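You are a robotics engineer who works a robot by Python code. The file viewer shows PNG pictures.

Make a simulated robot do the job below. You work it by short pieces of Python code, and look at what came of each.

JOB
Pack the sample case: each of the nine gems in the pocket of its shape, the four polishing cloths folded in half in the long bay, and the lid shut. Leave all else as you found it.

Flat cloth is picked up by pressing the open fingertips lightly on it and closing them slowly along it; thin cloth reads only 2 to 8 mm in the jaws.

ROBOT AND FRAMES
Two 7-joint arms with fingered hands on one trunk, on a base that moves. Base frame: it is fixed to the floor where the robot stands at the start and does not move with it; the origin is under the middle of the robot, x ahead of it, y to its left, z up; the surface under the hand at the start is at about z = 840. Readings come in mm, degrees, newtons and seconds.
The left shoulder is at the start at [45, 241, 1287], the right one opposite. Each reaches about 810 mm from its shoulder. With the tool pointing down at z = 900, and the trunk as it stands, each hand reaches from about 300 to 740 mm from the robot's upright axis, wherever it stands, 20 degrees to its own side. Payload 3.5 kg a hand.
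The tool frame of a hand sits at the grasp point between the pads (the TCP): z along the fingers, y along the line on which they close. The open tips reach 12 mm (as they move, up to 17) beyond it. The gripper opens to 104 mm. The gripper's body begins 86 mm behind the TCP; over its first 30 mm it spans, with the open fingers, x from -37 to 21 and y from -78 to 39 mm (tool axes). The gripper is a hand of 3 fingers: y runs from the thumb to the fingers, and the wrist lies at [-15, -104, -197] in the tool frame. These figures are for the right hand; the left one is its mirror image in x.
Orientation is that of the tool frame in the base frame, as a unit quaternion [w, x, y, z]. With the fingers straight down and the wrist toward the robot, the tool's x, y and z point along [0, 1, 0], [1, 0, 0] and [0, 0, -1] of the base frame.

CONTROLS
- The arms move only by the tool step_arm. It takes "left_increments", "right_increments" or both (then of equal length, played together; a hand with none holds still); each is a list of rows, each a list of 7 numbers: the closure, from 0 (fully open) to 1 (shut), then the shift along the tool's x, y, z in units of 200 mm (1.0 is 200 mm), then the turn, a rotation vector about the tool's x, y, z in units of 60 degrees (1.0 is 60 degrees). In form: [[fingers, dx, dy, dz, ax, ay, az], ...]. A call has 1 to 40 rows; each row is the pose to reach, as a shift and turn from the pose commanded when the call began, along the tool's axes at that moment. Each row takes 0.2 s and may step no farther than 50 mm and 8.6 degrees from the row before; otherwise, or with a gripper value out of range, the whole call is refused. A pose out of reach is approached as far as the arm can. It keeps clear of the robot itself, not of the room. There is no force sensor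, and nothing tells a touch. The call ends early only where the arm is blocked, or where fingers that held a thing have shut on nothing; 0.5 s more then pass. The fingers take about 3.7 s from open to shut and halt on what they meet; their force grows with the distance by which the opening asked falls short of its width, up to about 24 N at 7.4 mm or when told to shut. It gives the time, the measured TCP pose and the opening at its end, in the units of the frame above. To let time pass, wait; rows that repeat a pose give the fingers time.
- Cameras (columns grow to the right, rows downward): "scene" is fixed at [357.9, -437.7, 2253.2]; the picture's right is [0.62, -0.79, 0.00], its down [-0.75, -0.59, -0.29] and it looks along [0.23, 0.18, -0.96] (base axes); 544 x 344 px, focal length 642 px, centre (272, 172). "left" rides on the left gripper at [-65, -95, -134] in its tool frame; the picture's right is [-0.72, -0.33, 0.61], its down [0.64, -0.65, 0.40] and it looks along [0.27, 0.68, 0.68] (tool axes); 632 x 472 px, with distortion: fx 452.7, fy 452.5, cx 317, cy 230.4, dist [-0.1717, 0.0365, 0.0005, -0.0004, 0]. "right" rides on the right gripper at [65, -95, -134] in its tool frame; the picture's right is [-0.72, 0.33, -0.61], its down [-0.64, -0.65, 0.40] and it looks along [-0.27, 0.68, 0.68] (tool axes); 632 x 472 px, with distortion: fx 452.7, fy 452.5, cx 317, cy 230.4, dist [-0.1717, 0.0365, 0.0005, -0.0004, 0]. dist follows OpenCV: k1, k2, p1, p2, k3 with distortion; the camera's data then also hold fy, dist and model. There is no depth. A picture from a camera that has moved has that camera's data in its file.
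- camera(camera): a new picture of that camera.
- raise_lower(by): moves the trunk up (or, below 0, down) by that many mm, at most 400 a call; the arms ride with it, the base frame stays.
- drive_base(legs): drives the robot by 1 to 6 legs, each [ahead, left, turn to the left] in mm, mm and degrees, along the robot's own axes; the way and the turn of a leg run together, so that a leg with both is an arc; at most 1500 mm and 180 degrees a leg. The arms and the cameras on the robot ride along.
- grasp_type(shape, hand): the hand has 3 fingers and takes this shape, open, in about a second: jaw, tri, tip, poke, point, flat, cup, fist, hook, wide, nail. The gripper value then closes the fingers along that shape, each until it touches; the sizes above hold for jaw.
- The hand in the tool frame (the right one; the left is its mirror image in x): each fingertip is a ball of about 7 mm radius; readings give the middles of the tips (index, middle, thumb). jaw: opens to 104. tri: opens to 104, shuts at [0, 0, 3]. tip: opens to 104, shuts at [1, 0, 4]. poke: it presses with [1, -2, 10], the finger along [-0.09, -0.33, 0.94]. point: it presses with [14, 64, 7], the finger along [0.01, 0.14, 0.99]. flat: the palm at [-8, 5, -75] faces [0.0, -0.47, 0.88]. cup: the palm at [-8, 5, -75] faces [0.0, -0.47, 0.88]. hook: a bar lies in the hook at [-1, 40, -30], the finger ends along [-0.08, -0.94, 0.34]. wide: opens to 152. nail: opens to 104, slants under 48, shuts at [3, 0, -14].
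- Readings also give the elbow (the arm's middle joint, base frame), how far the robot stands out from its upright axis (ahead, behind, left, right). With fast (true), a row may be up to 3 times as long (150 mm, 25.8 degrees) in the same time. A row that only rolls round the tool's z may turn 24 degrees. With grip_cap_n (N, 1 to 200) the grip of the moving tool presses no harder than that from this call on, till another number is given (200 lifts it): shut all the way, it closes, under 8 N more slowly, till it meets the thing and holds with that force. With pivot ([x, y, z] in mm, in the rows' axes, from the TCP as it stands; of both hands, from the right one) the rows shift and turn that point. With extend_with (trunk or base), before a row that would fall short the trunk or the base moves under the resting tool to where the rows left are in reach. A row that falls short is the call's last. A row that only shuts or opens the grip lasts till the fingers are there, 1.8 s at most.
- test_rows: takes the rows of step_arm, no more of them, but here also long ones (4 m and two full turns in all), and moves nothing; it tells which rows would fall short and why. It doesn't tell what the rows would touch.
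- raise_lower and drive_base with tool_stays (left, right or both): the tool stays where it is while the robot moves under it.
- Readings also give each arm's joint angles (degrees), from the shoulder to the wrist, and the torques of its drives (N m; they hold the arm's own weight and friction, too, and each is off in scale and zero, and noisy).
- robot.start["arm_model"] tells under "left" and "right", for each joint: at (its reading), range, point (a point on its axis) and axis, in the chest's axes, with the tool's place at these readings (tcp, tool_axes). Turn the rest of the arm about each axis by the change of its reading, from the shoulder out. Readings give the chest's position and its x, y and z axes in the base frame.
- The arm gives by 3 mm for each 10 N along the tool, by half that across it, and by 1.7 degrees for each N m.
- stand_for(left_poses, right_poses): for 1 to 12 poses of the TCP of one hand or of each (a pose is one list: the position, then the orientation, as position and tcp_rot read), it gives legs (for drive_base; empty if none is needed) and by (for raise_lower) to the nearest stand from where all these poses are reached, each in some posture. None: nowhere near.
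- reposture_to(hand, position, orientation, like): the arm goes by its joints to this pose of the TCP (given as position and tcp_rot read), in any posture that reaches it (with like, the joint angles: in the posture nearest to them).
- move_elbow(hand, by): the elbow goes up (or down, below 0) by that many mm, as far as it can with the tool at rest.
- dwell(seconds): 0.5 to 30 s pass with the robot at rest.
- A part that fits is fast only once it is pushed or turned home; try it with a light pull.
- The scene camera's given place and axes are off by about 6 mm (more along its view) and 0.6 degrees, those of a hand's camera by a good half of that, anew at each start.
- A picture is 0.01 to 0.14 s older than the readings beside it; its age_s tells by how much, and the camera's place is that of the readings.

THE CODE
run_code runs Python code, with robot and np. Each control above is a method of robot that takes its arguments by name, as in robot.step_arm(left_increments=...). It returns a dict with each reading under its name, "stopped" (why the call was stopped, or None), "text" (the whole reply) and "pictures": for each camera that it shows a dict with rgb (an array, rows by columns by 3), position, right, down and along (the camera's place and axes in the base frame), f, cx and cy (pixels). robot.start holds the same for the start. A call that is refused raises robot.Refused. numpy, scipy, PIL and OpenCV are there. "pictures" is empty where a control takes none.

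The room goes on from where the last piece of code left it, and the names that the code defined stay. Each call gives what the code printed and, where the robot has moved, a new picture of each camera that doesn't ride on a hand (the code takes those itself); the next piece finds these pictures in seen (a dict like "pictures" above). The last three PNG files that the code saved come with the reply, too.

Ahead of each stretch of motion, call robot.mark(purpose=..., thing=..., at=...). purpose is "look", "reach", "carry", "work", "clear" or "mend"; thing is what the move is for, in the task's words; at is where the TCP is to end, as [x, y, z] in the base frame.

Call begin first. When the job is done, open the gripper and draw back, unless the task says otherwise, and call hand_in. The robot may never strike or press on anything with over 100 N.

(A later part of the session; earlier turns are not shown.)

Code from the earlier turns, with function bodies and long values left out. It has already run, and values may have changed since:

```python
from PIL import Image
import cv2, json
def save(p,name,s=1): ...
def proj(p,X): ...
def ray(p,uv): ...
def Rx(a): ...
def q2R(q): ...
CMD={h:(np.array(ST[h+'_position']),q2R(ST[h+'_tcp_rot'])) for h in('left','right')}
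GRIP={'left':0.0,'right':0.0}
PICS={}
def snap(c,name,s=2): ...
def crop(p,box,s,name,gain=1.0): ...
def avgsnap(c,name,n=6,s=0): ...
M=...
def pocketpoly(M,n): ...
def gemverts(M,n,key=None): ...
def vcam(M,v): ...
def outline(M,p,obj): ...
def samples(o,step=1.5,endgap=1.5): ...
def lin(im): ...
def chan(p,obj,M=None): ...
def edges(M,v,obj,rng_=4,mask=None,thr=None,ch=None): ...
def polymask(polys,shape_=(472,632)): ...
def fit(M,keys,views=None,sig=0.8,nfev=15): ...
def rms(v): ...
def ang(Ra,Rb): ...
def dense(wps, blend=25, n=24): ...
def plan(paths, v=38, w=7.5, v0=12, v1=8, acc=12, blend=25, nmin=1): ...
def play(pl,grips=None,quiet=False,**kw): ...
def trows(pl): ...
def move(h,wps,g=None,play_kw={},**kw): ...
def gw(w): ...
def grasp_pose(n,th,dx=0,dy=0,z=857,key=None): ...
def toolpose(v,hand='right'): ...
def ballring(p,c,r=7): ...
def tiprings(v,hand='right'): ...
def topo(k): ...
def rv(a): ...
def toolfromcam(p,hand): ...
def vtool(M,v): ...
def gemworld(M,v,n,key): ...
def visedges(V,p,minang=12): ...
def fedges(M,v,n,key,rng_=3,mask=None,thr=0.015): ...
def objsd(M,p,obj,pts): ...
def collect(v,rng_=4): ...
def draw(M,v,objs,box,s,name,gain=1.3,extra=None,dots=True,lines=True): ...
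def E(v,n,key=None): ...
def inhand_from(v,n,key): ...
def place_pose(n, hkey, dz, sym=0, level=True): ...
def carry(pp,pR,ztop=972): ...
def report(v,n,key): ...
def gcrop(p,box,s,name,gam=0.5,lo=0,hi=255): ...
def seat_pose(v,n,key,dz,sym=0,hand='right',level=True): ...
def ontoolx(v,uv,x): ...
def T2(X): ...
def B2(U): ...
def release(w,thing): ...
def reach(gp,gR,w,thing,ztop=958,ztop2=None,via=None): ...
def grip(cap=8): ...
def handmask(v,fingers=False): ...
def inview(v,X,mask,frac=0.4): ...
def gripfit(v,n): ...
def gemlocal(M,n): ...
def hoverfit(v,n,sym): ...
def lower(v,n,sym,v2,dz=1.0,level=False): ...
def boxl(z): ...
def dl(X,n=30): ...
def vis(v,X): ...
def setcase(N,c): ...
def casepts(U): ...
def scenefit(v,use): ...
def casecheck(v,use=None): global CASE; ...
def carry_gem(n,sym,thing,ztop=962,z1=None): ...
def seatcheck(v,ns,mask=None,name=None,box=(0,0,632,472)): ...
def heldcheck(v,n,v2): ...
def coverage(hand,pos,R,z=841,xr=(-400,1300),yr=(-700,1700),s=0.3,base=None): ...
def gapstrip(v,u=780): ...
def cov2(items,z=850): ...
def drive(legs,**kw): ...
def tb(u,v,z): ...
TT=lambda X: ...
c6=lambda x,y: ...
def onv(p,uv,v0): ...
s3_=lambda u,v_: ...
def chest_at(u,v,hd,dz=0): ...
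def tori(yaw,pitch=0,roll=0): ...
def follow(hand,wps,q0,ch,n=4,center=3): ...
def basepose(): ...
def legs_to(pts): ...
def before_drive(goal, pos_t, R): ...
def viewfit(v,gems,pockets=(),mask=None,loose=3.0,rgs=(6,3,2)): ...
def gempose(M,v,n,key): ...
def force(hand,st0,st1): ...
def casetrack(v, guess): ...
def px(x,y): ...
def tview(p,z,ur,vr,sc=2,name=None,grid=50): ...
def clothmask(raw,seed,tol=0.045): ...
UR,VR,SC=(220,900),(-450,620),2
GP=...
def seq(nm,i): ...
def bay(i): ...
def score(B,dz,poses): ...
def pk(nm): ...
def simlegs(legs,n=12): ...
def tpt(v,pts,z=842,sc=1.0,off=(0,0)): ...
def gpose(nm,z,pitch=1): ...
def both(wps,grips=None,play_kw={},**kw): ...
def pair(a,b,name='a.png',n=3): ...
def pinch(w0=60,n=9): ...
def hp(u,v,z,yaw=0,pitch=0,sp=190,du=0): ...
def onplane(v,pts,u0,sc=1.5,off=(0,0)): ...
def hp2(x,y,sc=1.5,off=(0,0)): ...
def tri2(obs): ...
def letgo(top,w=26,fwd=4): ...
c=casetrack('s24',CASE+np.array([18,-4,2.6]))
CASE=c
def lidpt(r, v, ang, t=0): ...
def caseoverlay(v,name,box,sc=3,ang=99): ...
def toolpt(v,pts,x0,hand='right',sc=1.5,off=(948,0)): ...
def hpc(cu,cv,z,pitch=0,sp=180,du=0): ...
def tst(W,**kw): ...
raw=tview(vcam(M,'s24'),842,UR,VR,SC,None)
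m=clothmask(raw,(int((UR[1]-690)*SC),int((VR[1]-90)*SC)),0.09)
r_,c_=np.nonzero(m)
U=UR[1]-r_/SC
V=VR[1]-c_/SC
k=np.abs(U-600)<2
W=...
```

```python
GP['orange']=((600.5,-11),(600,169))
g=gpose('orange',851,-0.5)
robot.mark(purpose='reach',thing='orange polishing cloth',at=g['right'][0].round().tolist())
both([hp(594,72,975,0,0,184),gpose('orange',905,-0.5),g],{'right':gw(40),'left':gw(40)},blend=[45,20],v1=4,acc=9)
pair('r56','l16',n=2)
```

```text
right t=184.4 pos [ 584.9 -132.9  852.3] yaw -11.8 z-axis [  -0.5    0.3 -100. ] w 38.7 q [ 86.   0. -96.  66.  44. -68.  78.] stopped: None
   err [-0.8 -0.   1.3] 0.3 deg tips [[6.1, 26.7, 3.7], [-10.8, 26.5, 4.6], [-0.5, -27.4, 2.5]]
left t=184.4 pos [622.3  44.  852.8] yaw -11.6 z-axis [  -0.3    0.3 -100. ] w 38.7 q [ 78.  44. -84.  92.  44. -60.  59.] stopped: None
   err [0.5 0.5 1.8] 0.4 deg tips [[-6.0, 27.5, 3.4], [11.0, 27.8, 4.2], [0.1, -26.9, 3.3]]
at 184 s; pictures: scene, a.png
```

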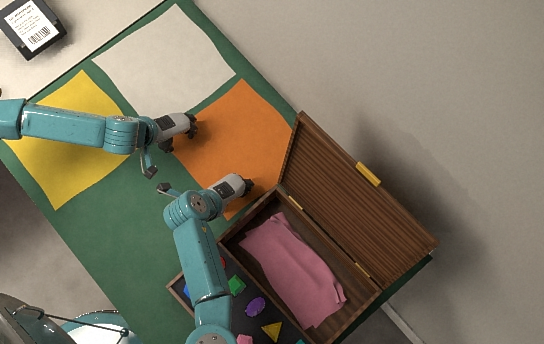

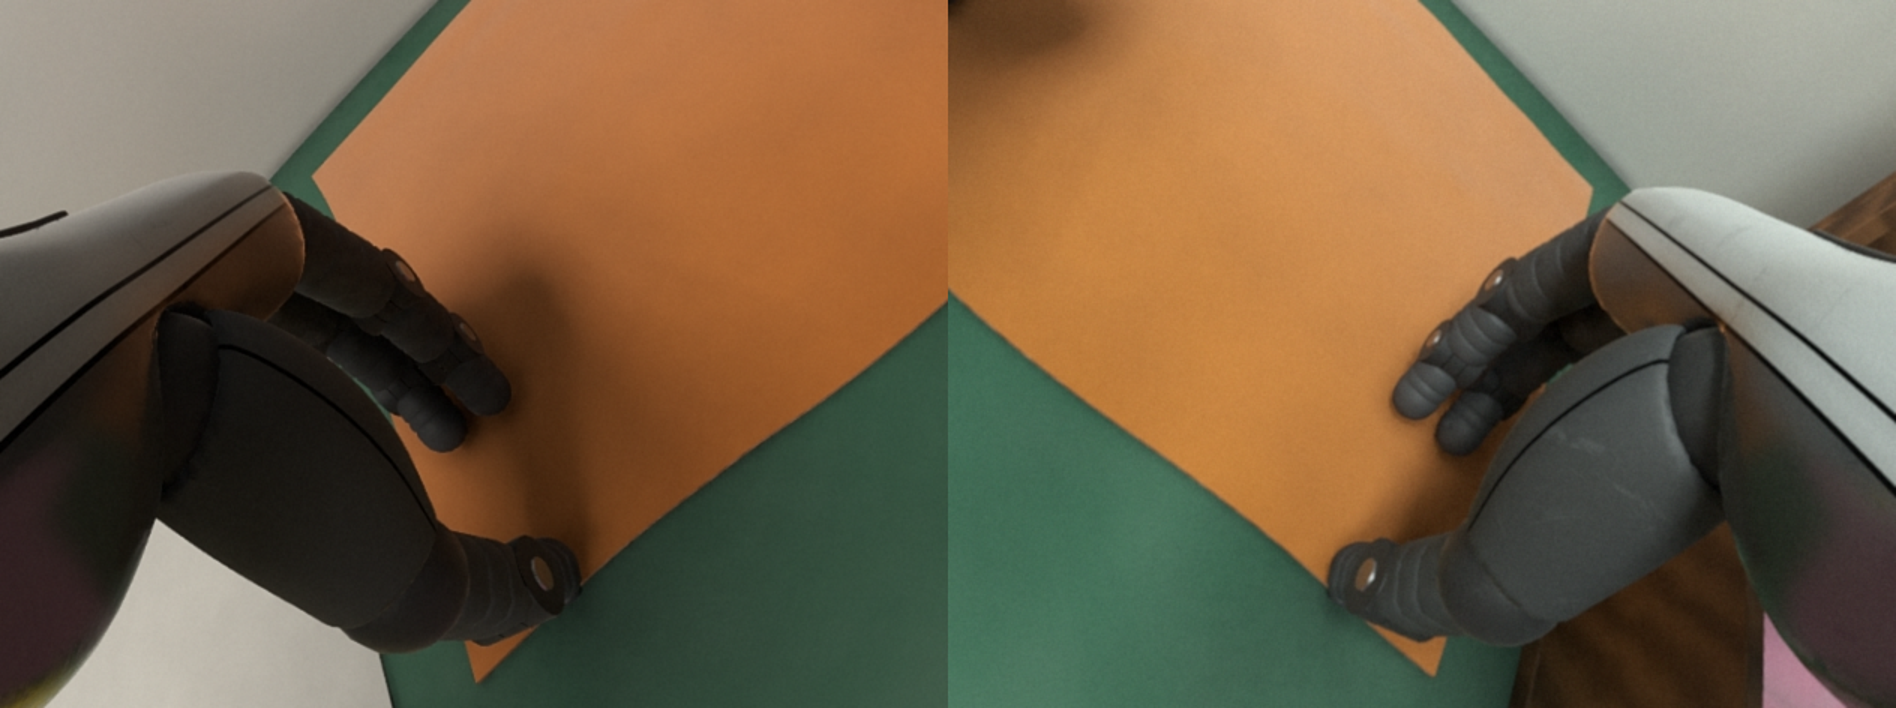

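```python
p=avgsnap('scene','s25',6); tview(vcam(M,'s25'),853,(480,740),(-420,-40),3,'b.png')
robot.mark(purpose='reach',thing='orange polishing cloth',at=CMD['right'][0].round().tolist())
r=play({hd:[CMD[hd]]*3 for hd in('right','left')},{'right':1.0,'left':1.0})
for i in range(3): robot.camera(camera='scene')
pair('r57','l17',n=1)
```

```text
STOPPED stopped in row 3 (right hand): the held thing left the tool; the commanded pose is now the measured one
time: 187.8
left_position: [621.6, 43.7, 852.0]
left_tcp_rot: [-0.004, 0.775, 0.632, -0.002]
left_gripper_width: 8.3
left_shape: jaw
left_fingertips: [[-6.1, 15.5, 2.8], [10.7, 7.8, 1.9], [-1.6, 3.1, -1.0]]
left_joint angles: [78.1, 43.7, -84.0, 92.4, 43.8, -60.5, 59.2]
left_joint torques: [12.79, -0.4, 5.09, 0.3, -0.4, 0.16, 0.21]
left_elbow: [365.0, 305.0, 1094.0]
right_position: [585.1, -133.0, 850.7]
right_tcp_rot: [-0.003, 0.776, 0.631, -0.002]
right_gripper_width: 1.6
right_shape: jaw
right_fingertips: [[5.3, -1.3, 1.9], [-10.7, 3.0, 1.8], [-2.6, -5.1, -0.4]]
right_joint angles: [85.7, 0.1, -95.9, 65.9, 44.0, -68.2, 78.1]
right_joint torques: [14.65, 0.59, 5.62, 1.55, -0.33, 0.37, 0.21]
right_elbow: [305.0, -337.0, 1104.0]
left joints allow a turn about the tool's z of: [90.0, -110.0]
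right joints allow a turn about the tool's z of: [40.0, -80.0]
trunk travel left (down, up): [-272.0, 482.0]
robot x, y, heading: [-10.7, -57.0, -11.5]
stands out: [650.0, 240.0, 500.0, 290.0]
chest position: [40.3, -66.4, 1178.0]
chest axes: [[0.9686, -0.1975, -0.1508], [0.1998, 0.9798, 0.0], [0.1478, -0.0302, 0.9886]]
stopped in row 3 (right hand): the held thing left the tool; the commanded pose is now the measured one
right t=187.8 pos [ 585.1 -133.   850.7] yaw -11.8 z-axis [  -0.7    0.2 -100. ] w 1.6 q [ 86.   0. -96.  66.  44. -68.  78.] stopped: stopped in row 3 (right hand): the held thing left the tool; the commanded pose is now the measured one
   err [0. 0. 0.] 0.0 deg tips [[5.3, -1.3, 1.9], [-10.7, 3.0, 1.8], [-2.6, -5.1, -0.4]]
left t=187.8 pos [621.6  43.7 852. ] yaw -11.6 z-axis [  -0.8    0.4 -100. ] w 8.3 q [ 78.  44. -84.  92.  44. -60.  59.] stopped: stopped in row 3 (right hand): the held thing left the tool; the commanded pose is now the measured one
   err [0. 0. 0.] 0.0 deg tips [[-6.1, 15.5, 2.8], [10.7, 7.8, 1.9], [-1.6, 3.1, -1.0]]
at 188 s; pictures: scene, b.png, a.png
```

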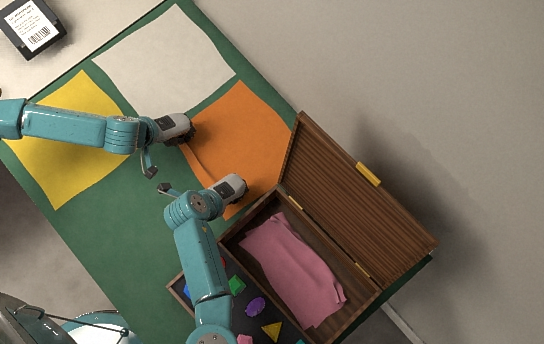

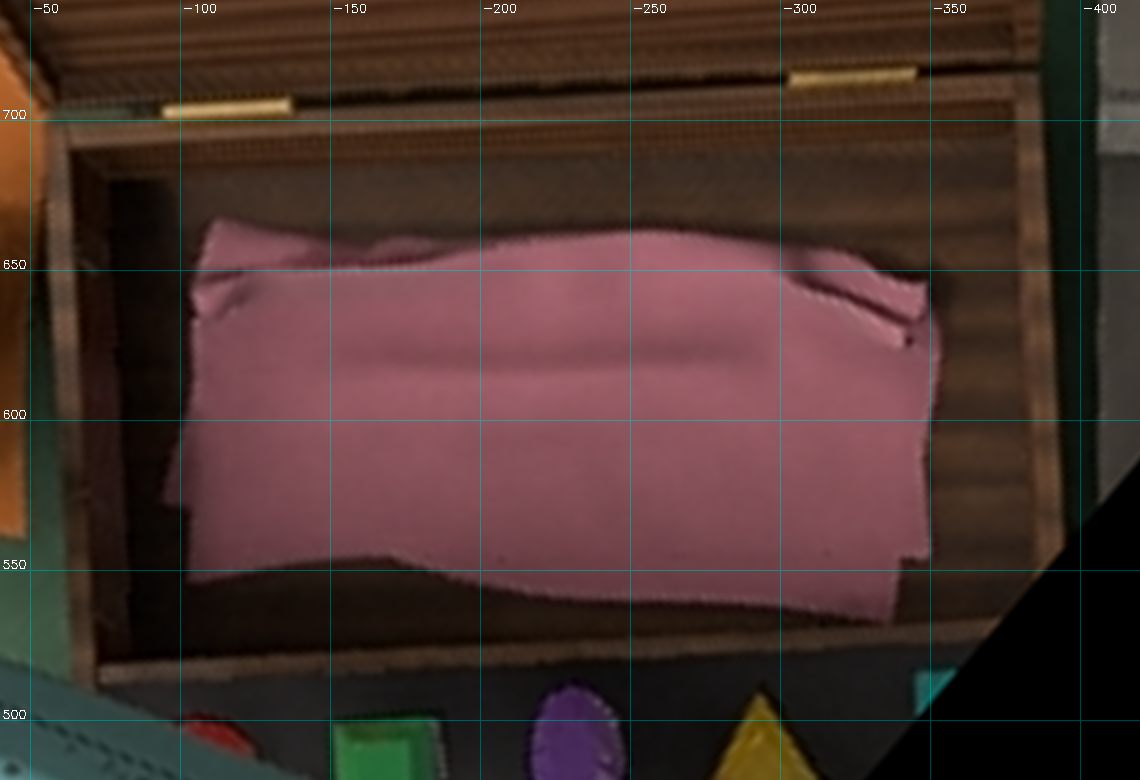

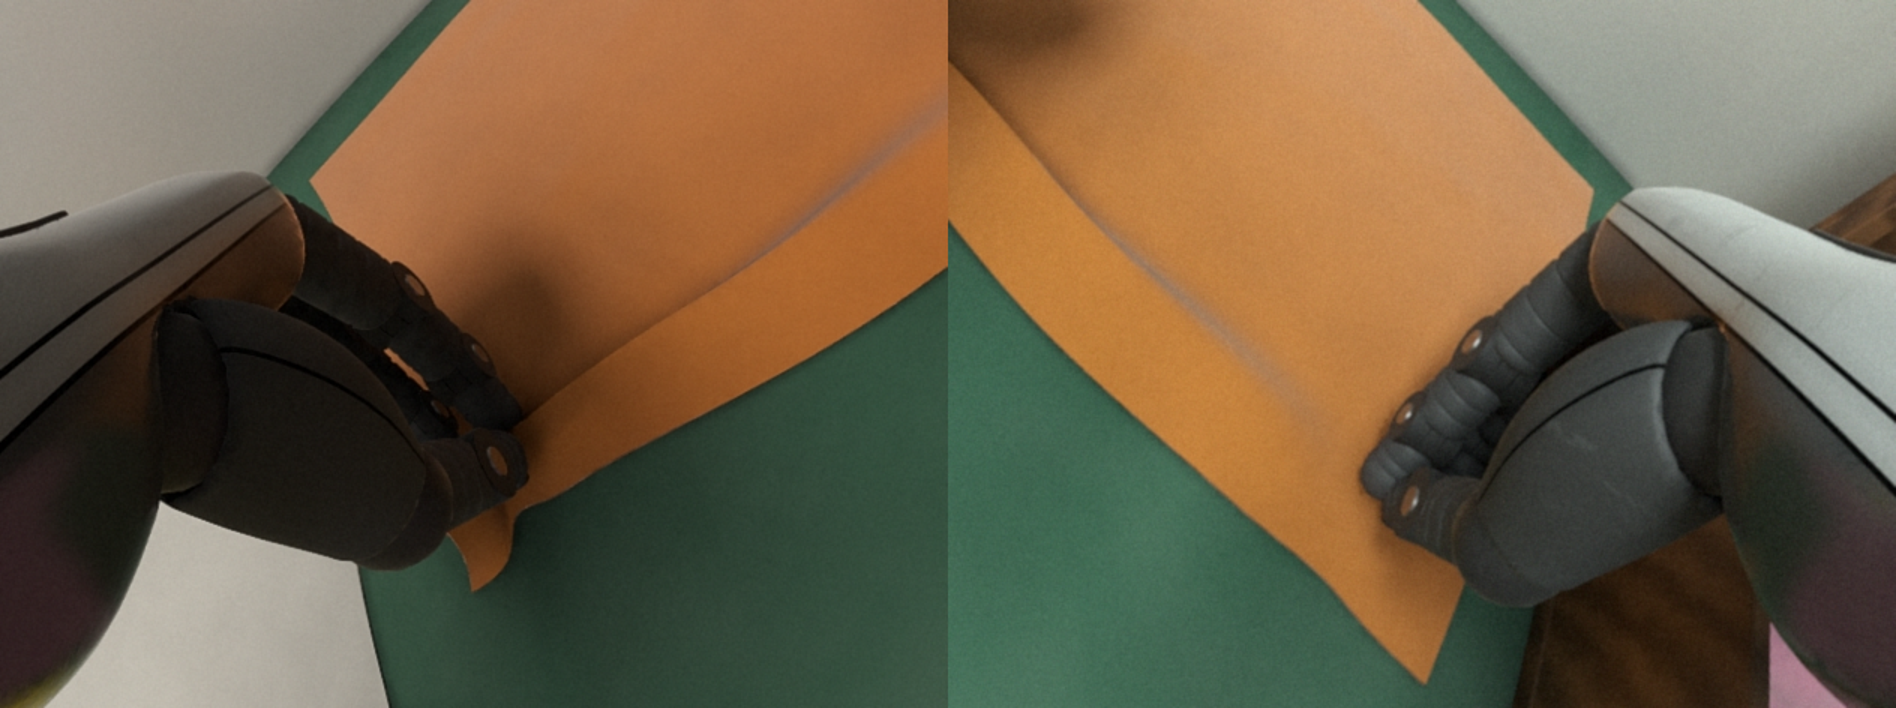

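```python
print(tpt('r57',[(1425,684),(1330,588),(1230,500),(1100,385),(960,235)],842,1.5,(948,0)).tolist())
GRIP['left']=1.0
e=tpt('r57',[(1330,588)],842,1.5,(948,0))[0]
R_=tori(0,0); u_=e[0]+9+29; P=lambda z:(tb(u_,-10,z),R_)
robot.mark(purpose='mend',thing='orange polishing cloth',at=P(849.3)[0].round().tolist())
play({'right':[(CMD['right'][0]+[0,0,9],R_),P(863),P(864),P(864),P(864),P(863),P(858),P(853),P(850),P(849.3)]},{'right':[1.0]+[gw(44)]*9})
p=avgsnap('right','r58',1); save(p,'b.png',1)
```

```text
[[560.0, -41.1], [567.0, -6.8], [570.2, 24.7], [573.1, 62.9], [579.4, 107.3]]
right t=190.0 pos [ 591.  -132.9  852.2] yaw -11.8 z-axis [   0.3   -0.3 -100. ] w 43.5 q [ 86.  -1. -95.  64.  43. -68.  77.] stopped: None
   err [ 0.7 -0.1  2.9] 0.2 deg tips [[5.6, 28.4, 4.2], [-10.6, 28.4, 3.7], [-0.2, -29.8, 2.8]]
at 190 s; pictures: scene, b.png
```

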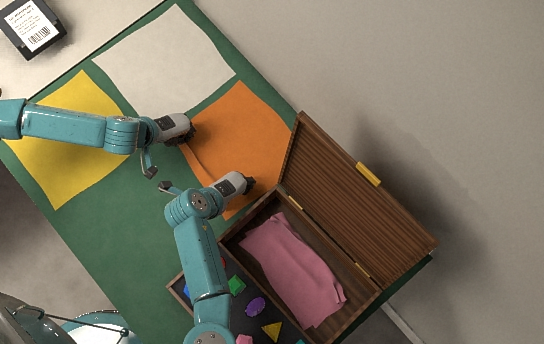

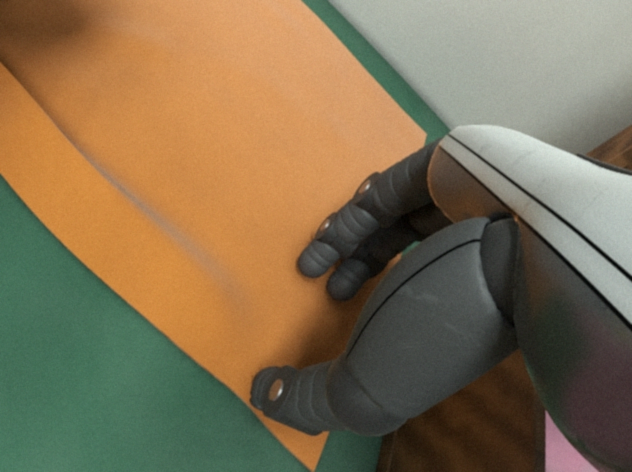

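```python
robot.mark(purpose='mend',thing='orange polishing cloth',at=CMD['right'][0].round().tolist())
r=play({'right':[CMD['right']]*2},{'right':1.0})
for i in range(4): robot.camera(camera='scene')
pair('r59','l18',n=1)
```

```text
right t=192.5 pos [ 590.6 -132.7  850.7] yaw -11.7 z-axis [  -0.    -0.3 -100. ] w 4.8 q [ 85.  -1. -95.  64.  44. -68.  77.] stopped: None
   err [0.3 0.1 1.4] 0.2 deg tips [[7.4, 10.0, 2.3], [-10.4, -5.2, 1.1], [1.4, -1.1, -2.2]]
at 193 s; pictures: scene, a.png
```

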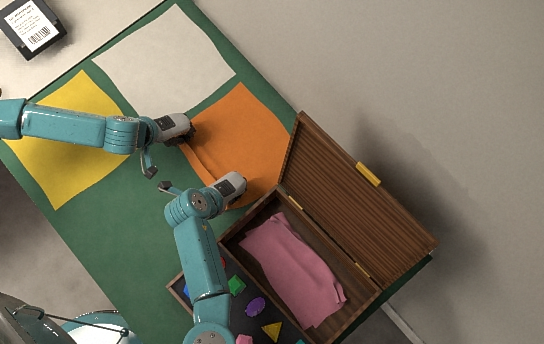

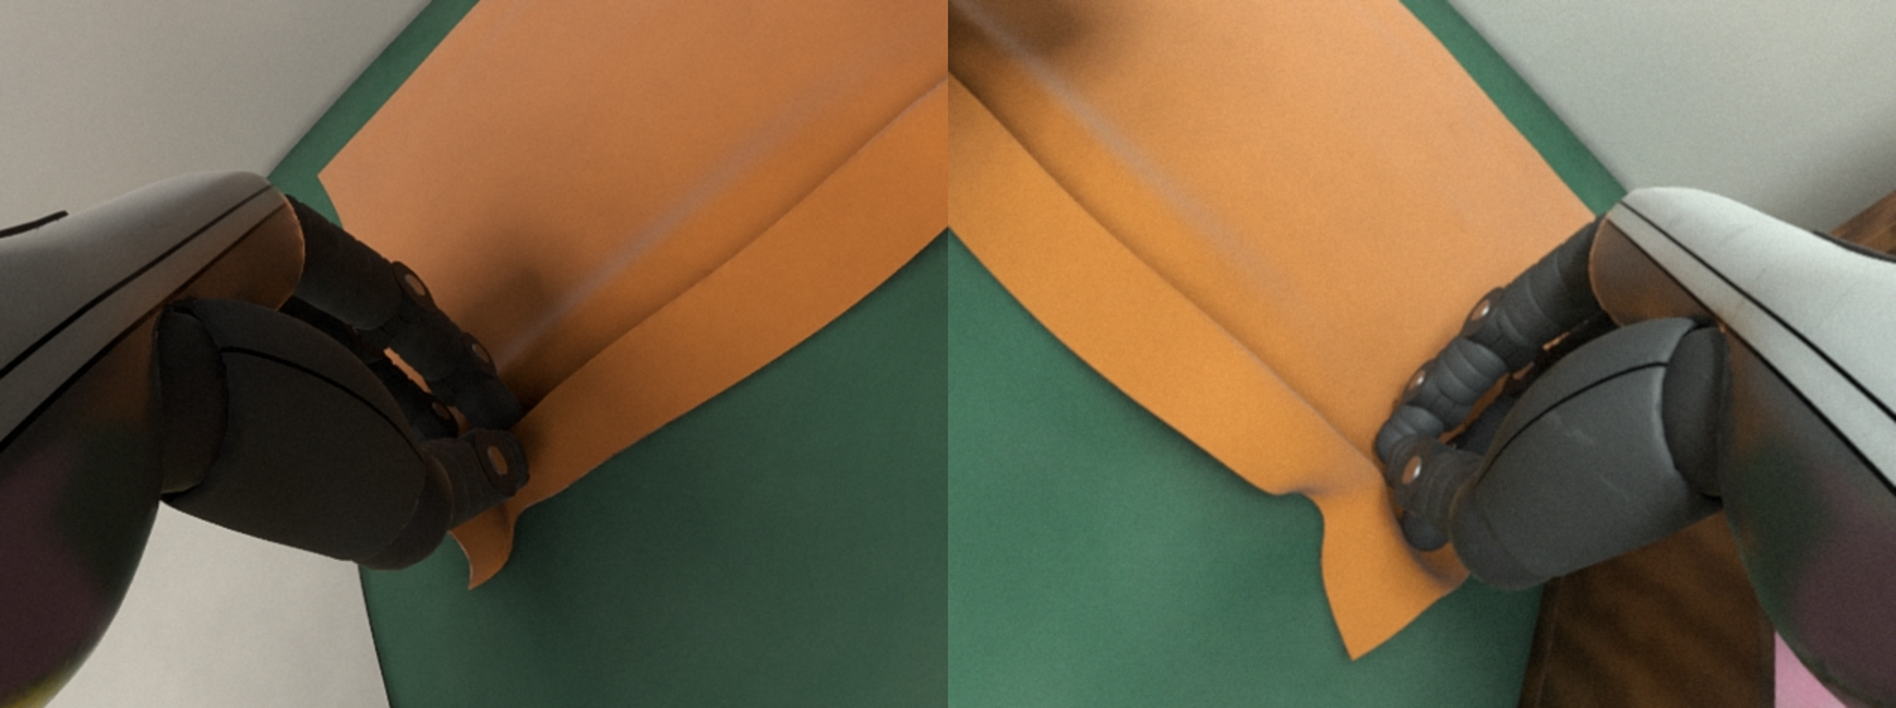

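```python
p=avgsnap('right','r59',5); gcrop(p,(230,230,390,420),6,'a.png',0.6)
p=avgsnap('left','l18',5); gcrop(p,(250,230,410,420),6,'b.png',0.5)
p=avgsnap('scene','s26',5); tview(vcam(M,'s26'),845,(520,850),(-90,240),3,'c.png');
```

```text
at 193 s; pictures: a.png, b.png, c.png
```

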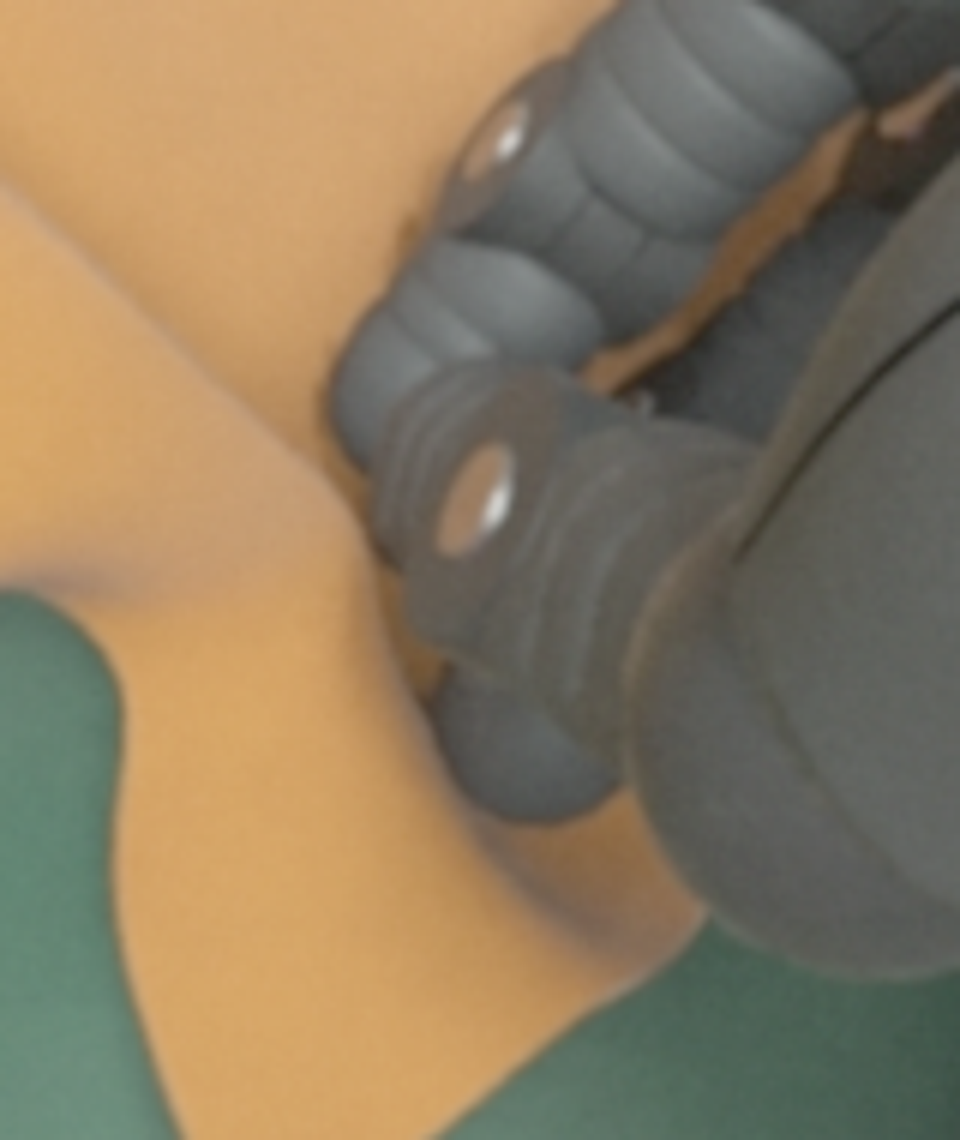

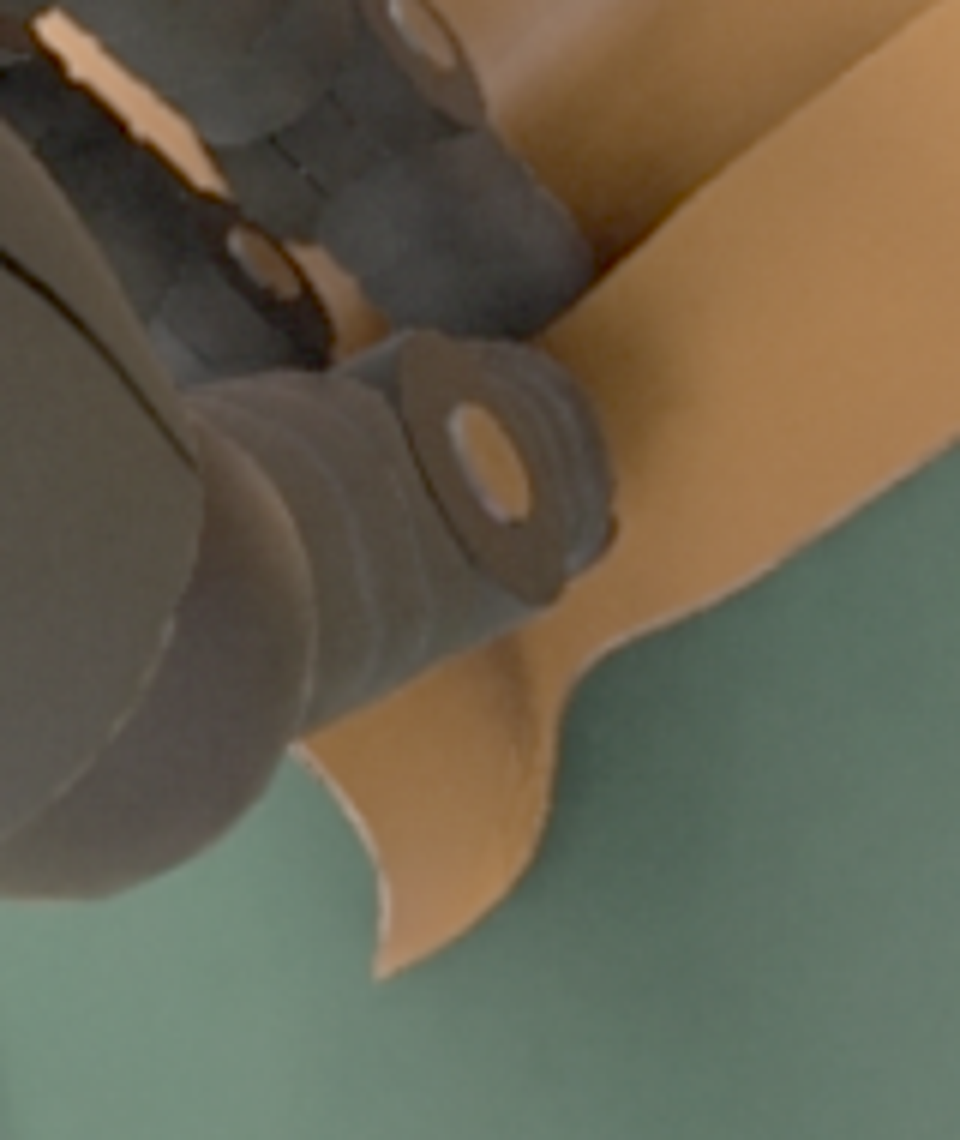

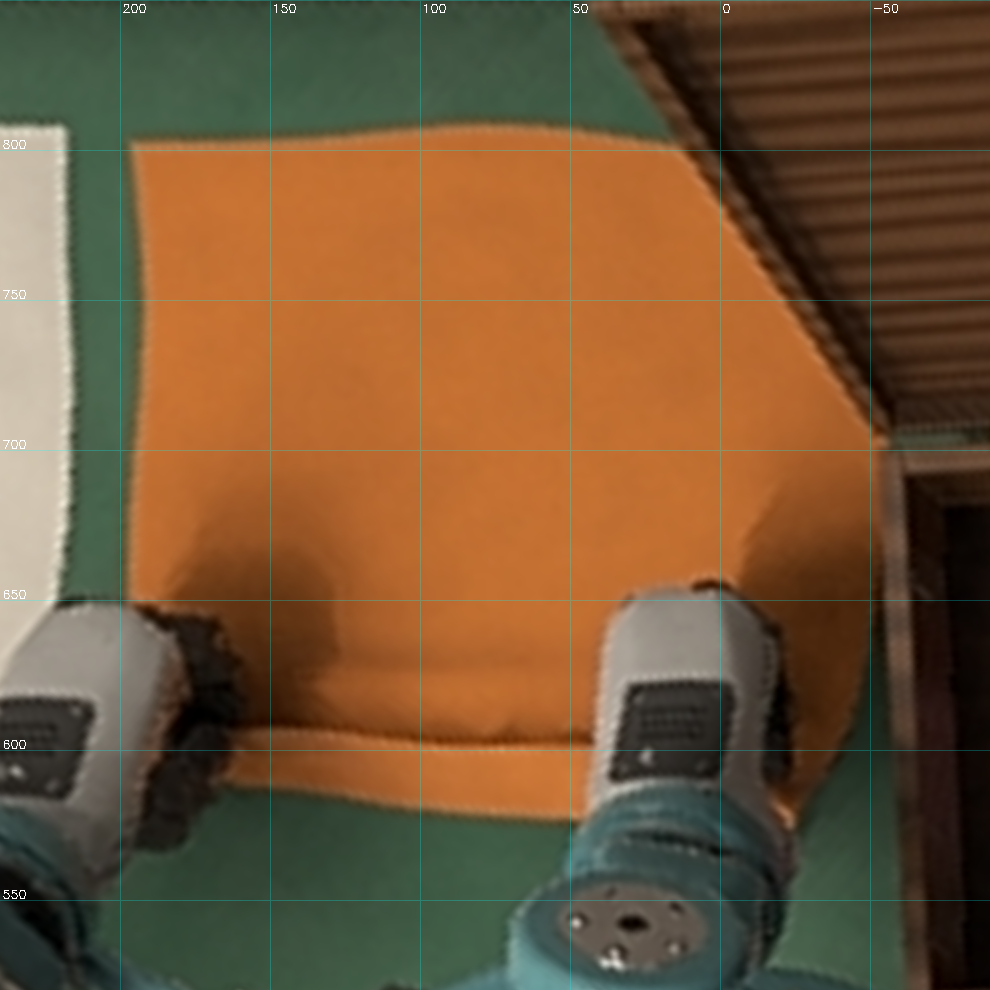

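```python
R_=tori(-2,2.5); P=lambda z,u=596,v=-6:(tb(u,v,z),R_)
robot.mark(purpose='mend',thing='orange polishing cloth',at=P(872)[0].round().tolist())
play({'right':[(CMD['right'][0]+[0,0,10],CMD['right'][1]),P(872,602),P(874,598),P(873),P(872),P(872),P(872)]},{'right':[1.0,1.0]+[gw(44)]*5})
for i in range(2): robot.camera(camera='scene')
p=avgsnap('right','r60',2); gcrop(p,(130,150,430,472),3,'a.png',0.8)
```

```text
right t=194.4 pos [ 582.8 -127.1  872.2] yaw -13.6 z-axis [  4.1  -1.3 -99.9] w 40.6 q [ 87.   0. -95.  70.  41. -73.  82.] stopped: None
   err [ 0.5 -0.1  0.2] 0.2 deg tips [[5.6, 29.3, 5.2], [-10.9, 28.8, 3.3], [-0.6, -30.0, 3.5]]
at 194 s; pictures: scene, a.png
```

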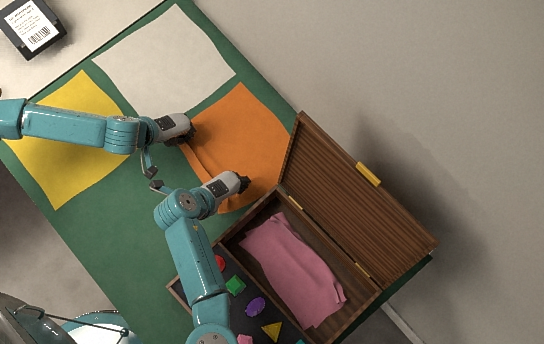

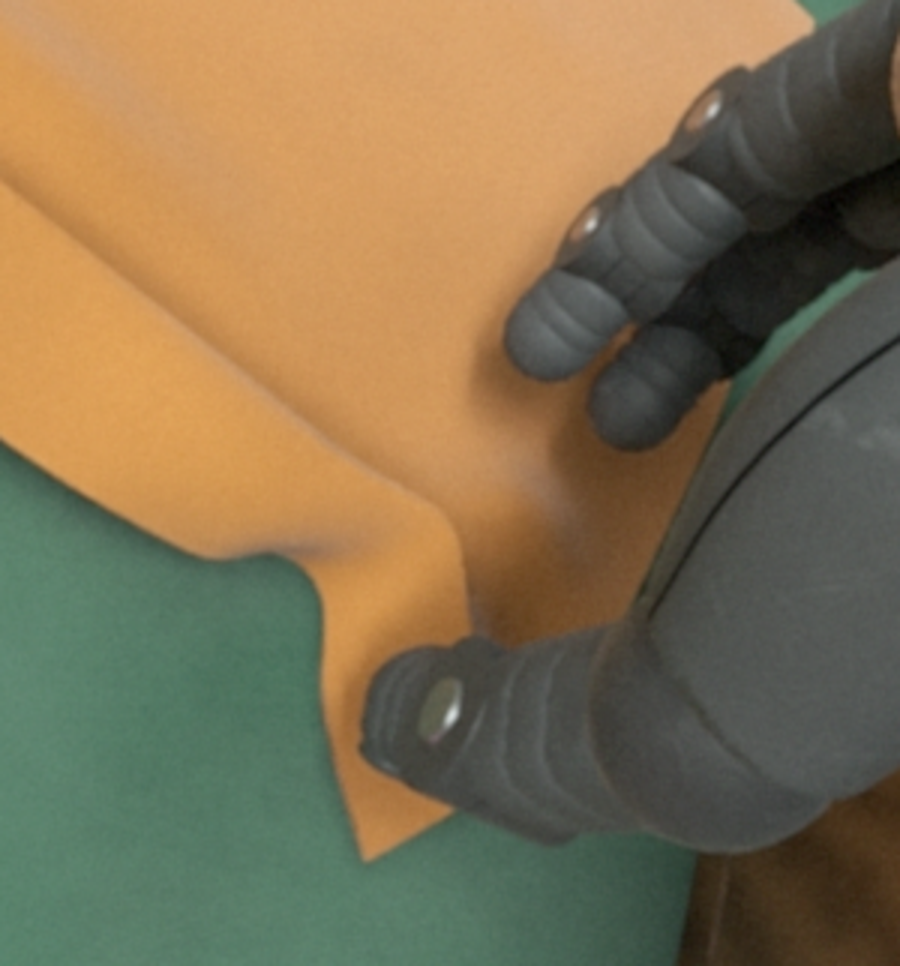

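```python
o=(-390,-450)
print('crest',tpt('r60',[(200,350),(330,440),(440,510),(468,600)],853,3,o).tolist())
print('edge',tpt('r60',[(0,440),(205,555),(318,590),(325,700),(365,860),(450,815),(725,390)],843,3,o).tolist())
p=avgsnap('scene','s27',5); tview(vcam(M,'s27'),1000,(440,680),(-60,240),3,'c.png',0);
```

```text
crest [[598.0, 39.2], [599.0, 17.8], [600.6, -1.2], [591.3, -10.3]]
edge [[576.2, 52.6], [579.7, 22.6], [585.0, 6.4], [572.1, -1.1], [556.4, -15.1], [567.9, -24.7], [667.9, -50.3]]
at 194 s; pictures: c.png
```

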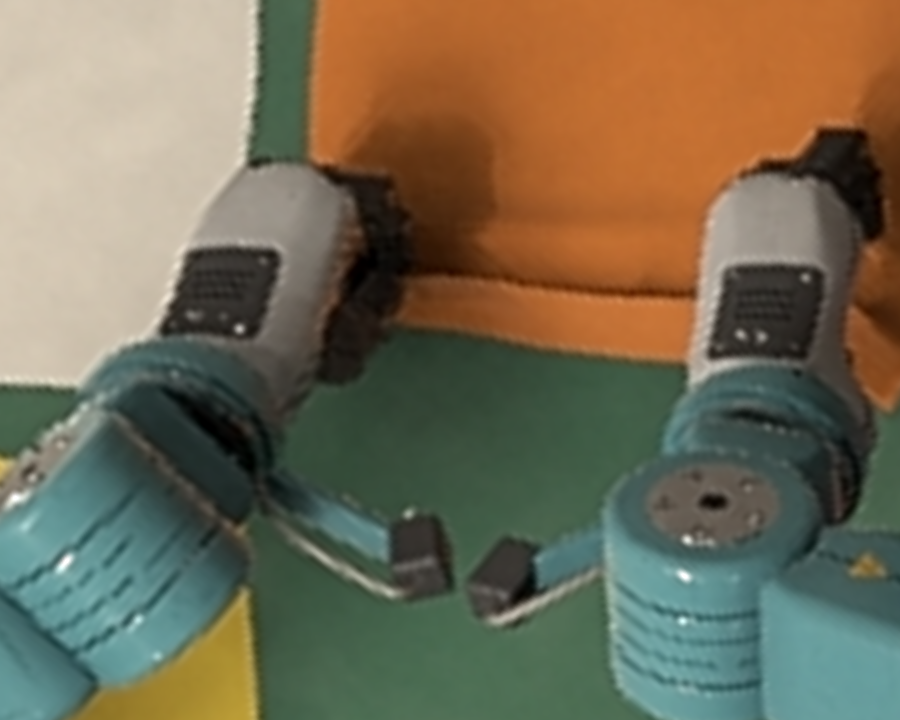

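```python
R_=tori(0,2.5); P=lambda z,u=599,v=-8:(tb(u,v,z),R_)
robot.mark(purpose='mend',thing='orange polishing cloth',at=P(850)[0].round().tolist())
play({'right':[P(864),P(856),P(852),P(850)]})
r=play({'right':[CMD['right']]*2},{'right':1.0})
for i in range(4): robot.camera(camera='scene')
p=avgsnap('right','r61',3); gcrop(p,(180,200,420,440),4,'a.png',0.7)
```

```text
right t=195.5 pos [ 585.  -129.6  853.4] yaw -11.8 z-axis [  4.2  -1.  -99.9] w 41.6 q [ 86.   0. -97.  68.  41. -69.  81.] stopped: None
   err [0.1 0.  3.4] 0.1 deg tips [[5.6, 29.3, 5.2], [-10.9, 28.8, 3.3], [-0.6, -30.0, 3.5]]
right t=198.2 pos [ 585.2 -128.3  852.4] yaw -11.7 z-axis [  4.3  -0.9 -99.9] w 0.0 q [ 86.   0. -97.  68.  41. -69.  82.] stopped: None
   err [0.3 1.3 2.4] 0.0 deg tips [[5.7, -4.1, 1.9], [-9.8, -2.3, 2.6], [-1.8, -17.0, 2.0]]
at 199 s; pictures: scene, a.png
```

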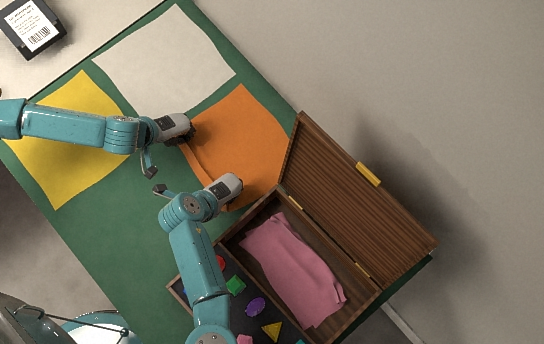

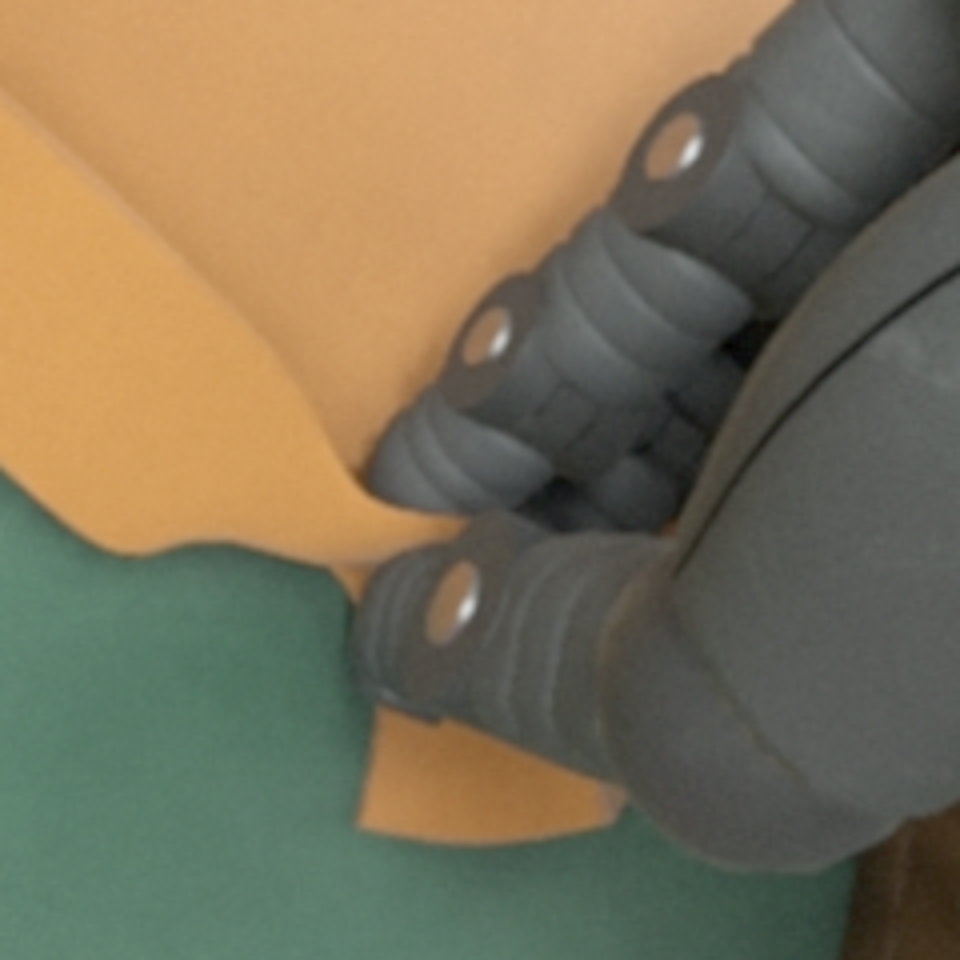

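```python
W=[hp(598,80,900,0,2,180,-6),hp(590,78,1060,0,8,186,-16),hp(560,60,1165,1,12,186,-18)]
robot.mark(purpose='carry',thing='orange polishing cloth',at=W[-1]['right'][0].round().tolist())
both(W,{'right':1.0,'left':1.0},v=28,v0=6,v1=6,acc=6,blend=30)
for i in range(3): robot.camera(camera='scene')
pair('r62','l19',n=2)
p=avgsnap('scene','s28',3); crop(p,(30,20,330,274),4,'b.png')
```

```text
right t=202.2 pos [ 551.7 -148.  1165.1] yaw -10.9 z-axis [ 20.2  -4.2 -97.8] w 0.0 q [115.   8. -79.  87.  57. -93.  74.] stopped: None
   err [-0.3  0.2  0.1] 0.3 deg tips [[5.8, -3.2, 2.0], [-12.5, -4.2, 2.7], [-0.9, -15.3, 1.5]]
left t=202.2 pos [ 568.2   37.7 1165. ] yaw -10.8 z-axis [ 20.1  -4.  -97.9] w 7.7 q [108.  48. -69. 112.  62. -91.  60.] stopped: None
   err [-0.8 -0.2  0. ] 0.2 deg tips [[-6.1, 15.5, 2.8], [10.8, 7.1, 2.4], [-1.6, 3.1, -1.0]]
at 205 s; pictures: scene, a.png, b.png
```

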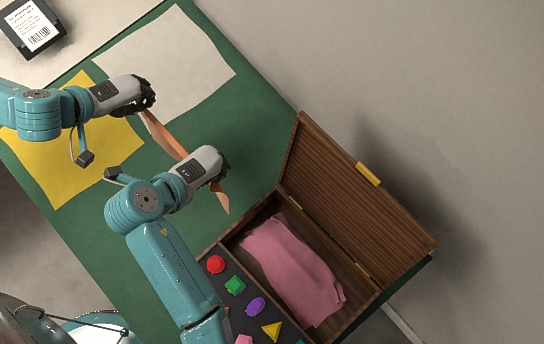

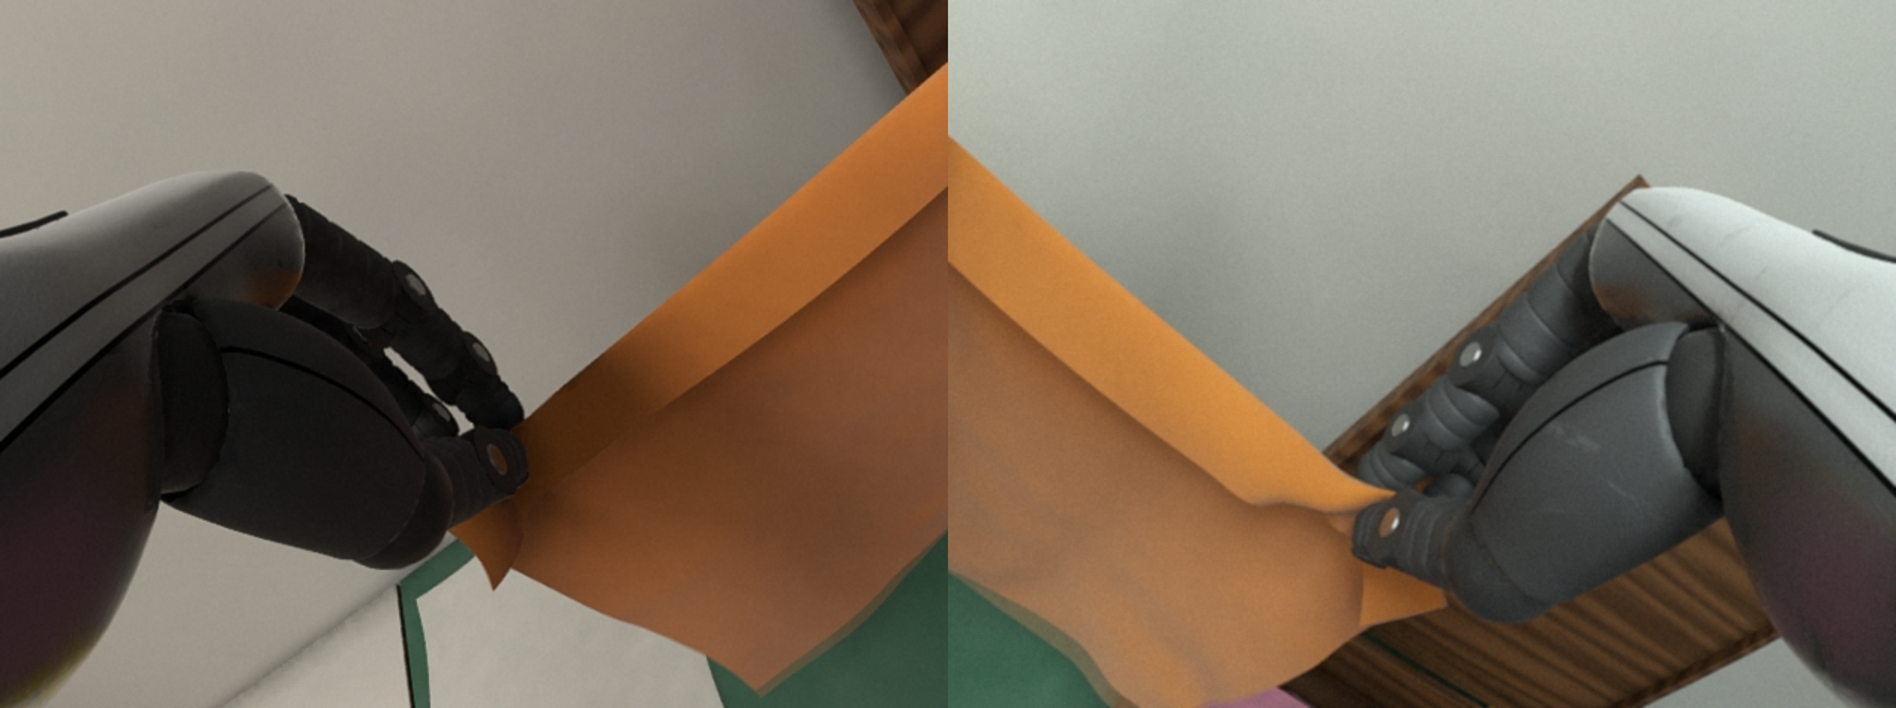

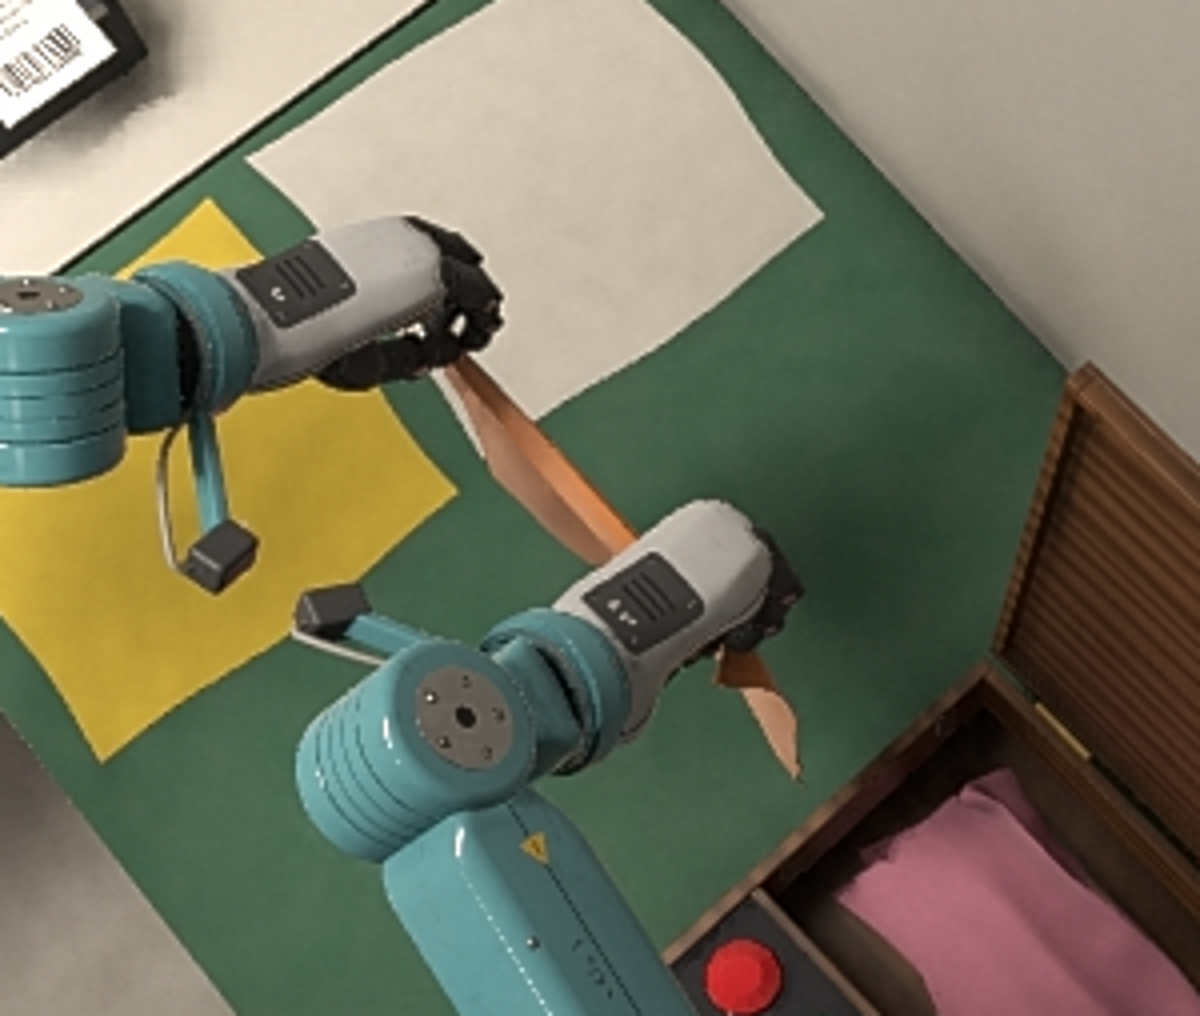

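```python
pair('r62','l19',n=1); p=snap('scene','s28',0); crop(p,(120,80,270,230),6,'b.png',1.2)
print(tri2([('l19',hp2(760,693)),('s28',hp2(487,462,4,(-120,-80)))]))
print('flap',onplane('r62',[(950,262),(1245,499),(950,140),(1290,440)],553,off=(948,0)).tolist())
```

```text
(array([545.7, 174.1, 961.7]), [np.float64(3.8), np.float64(3.8)])
flap [[553.0, 87.4, 1138.9], [553.0, -2.3, 1140.1], [553.0, 97.9, 1169.0], [553.0, 2.3, 1166.7]]
at 205 s; pictures: a.png, b.png
```

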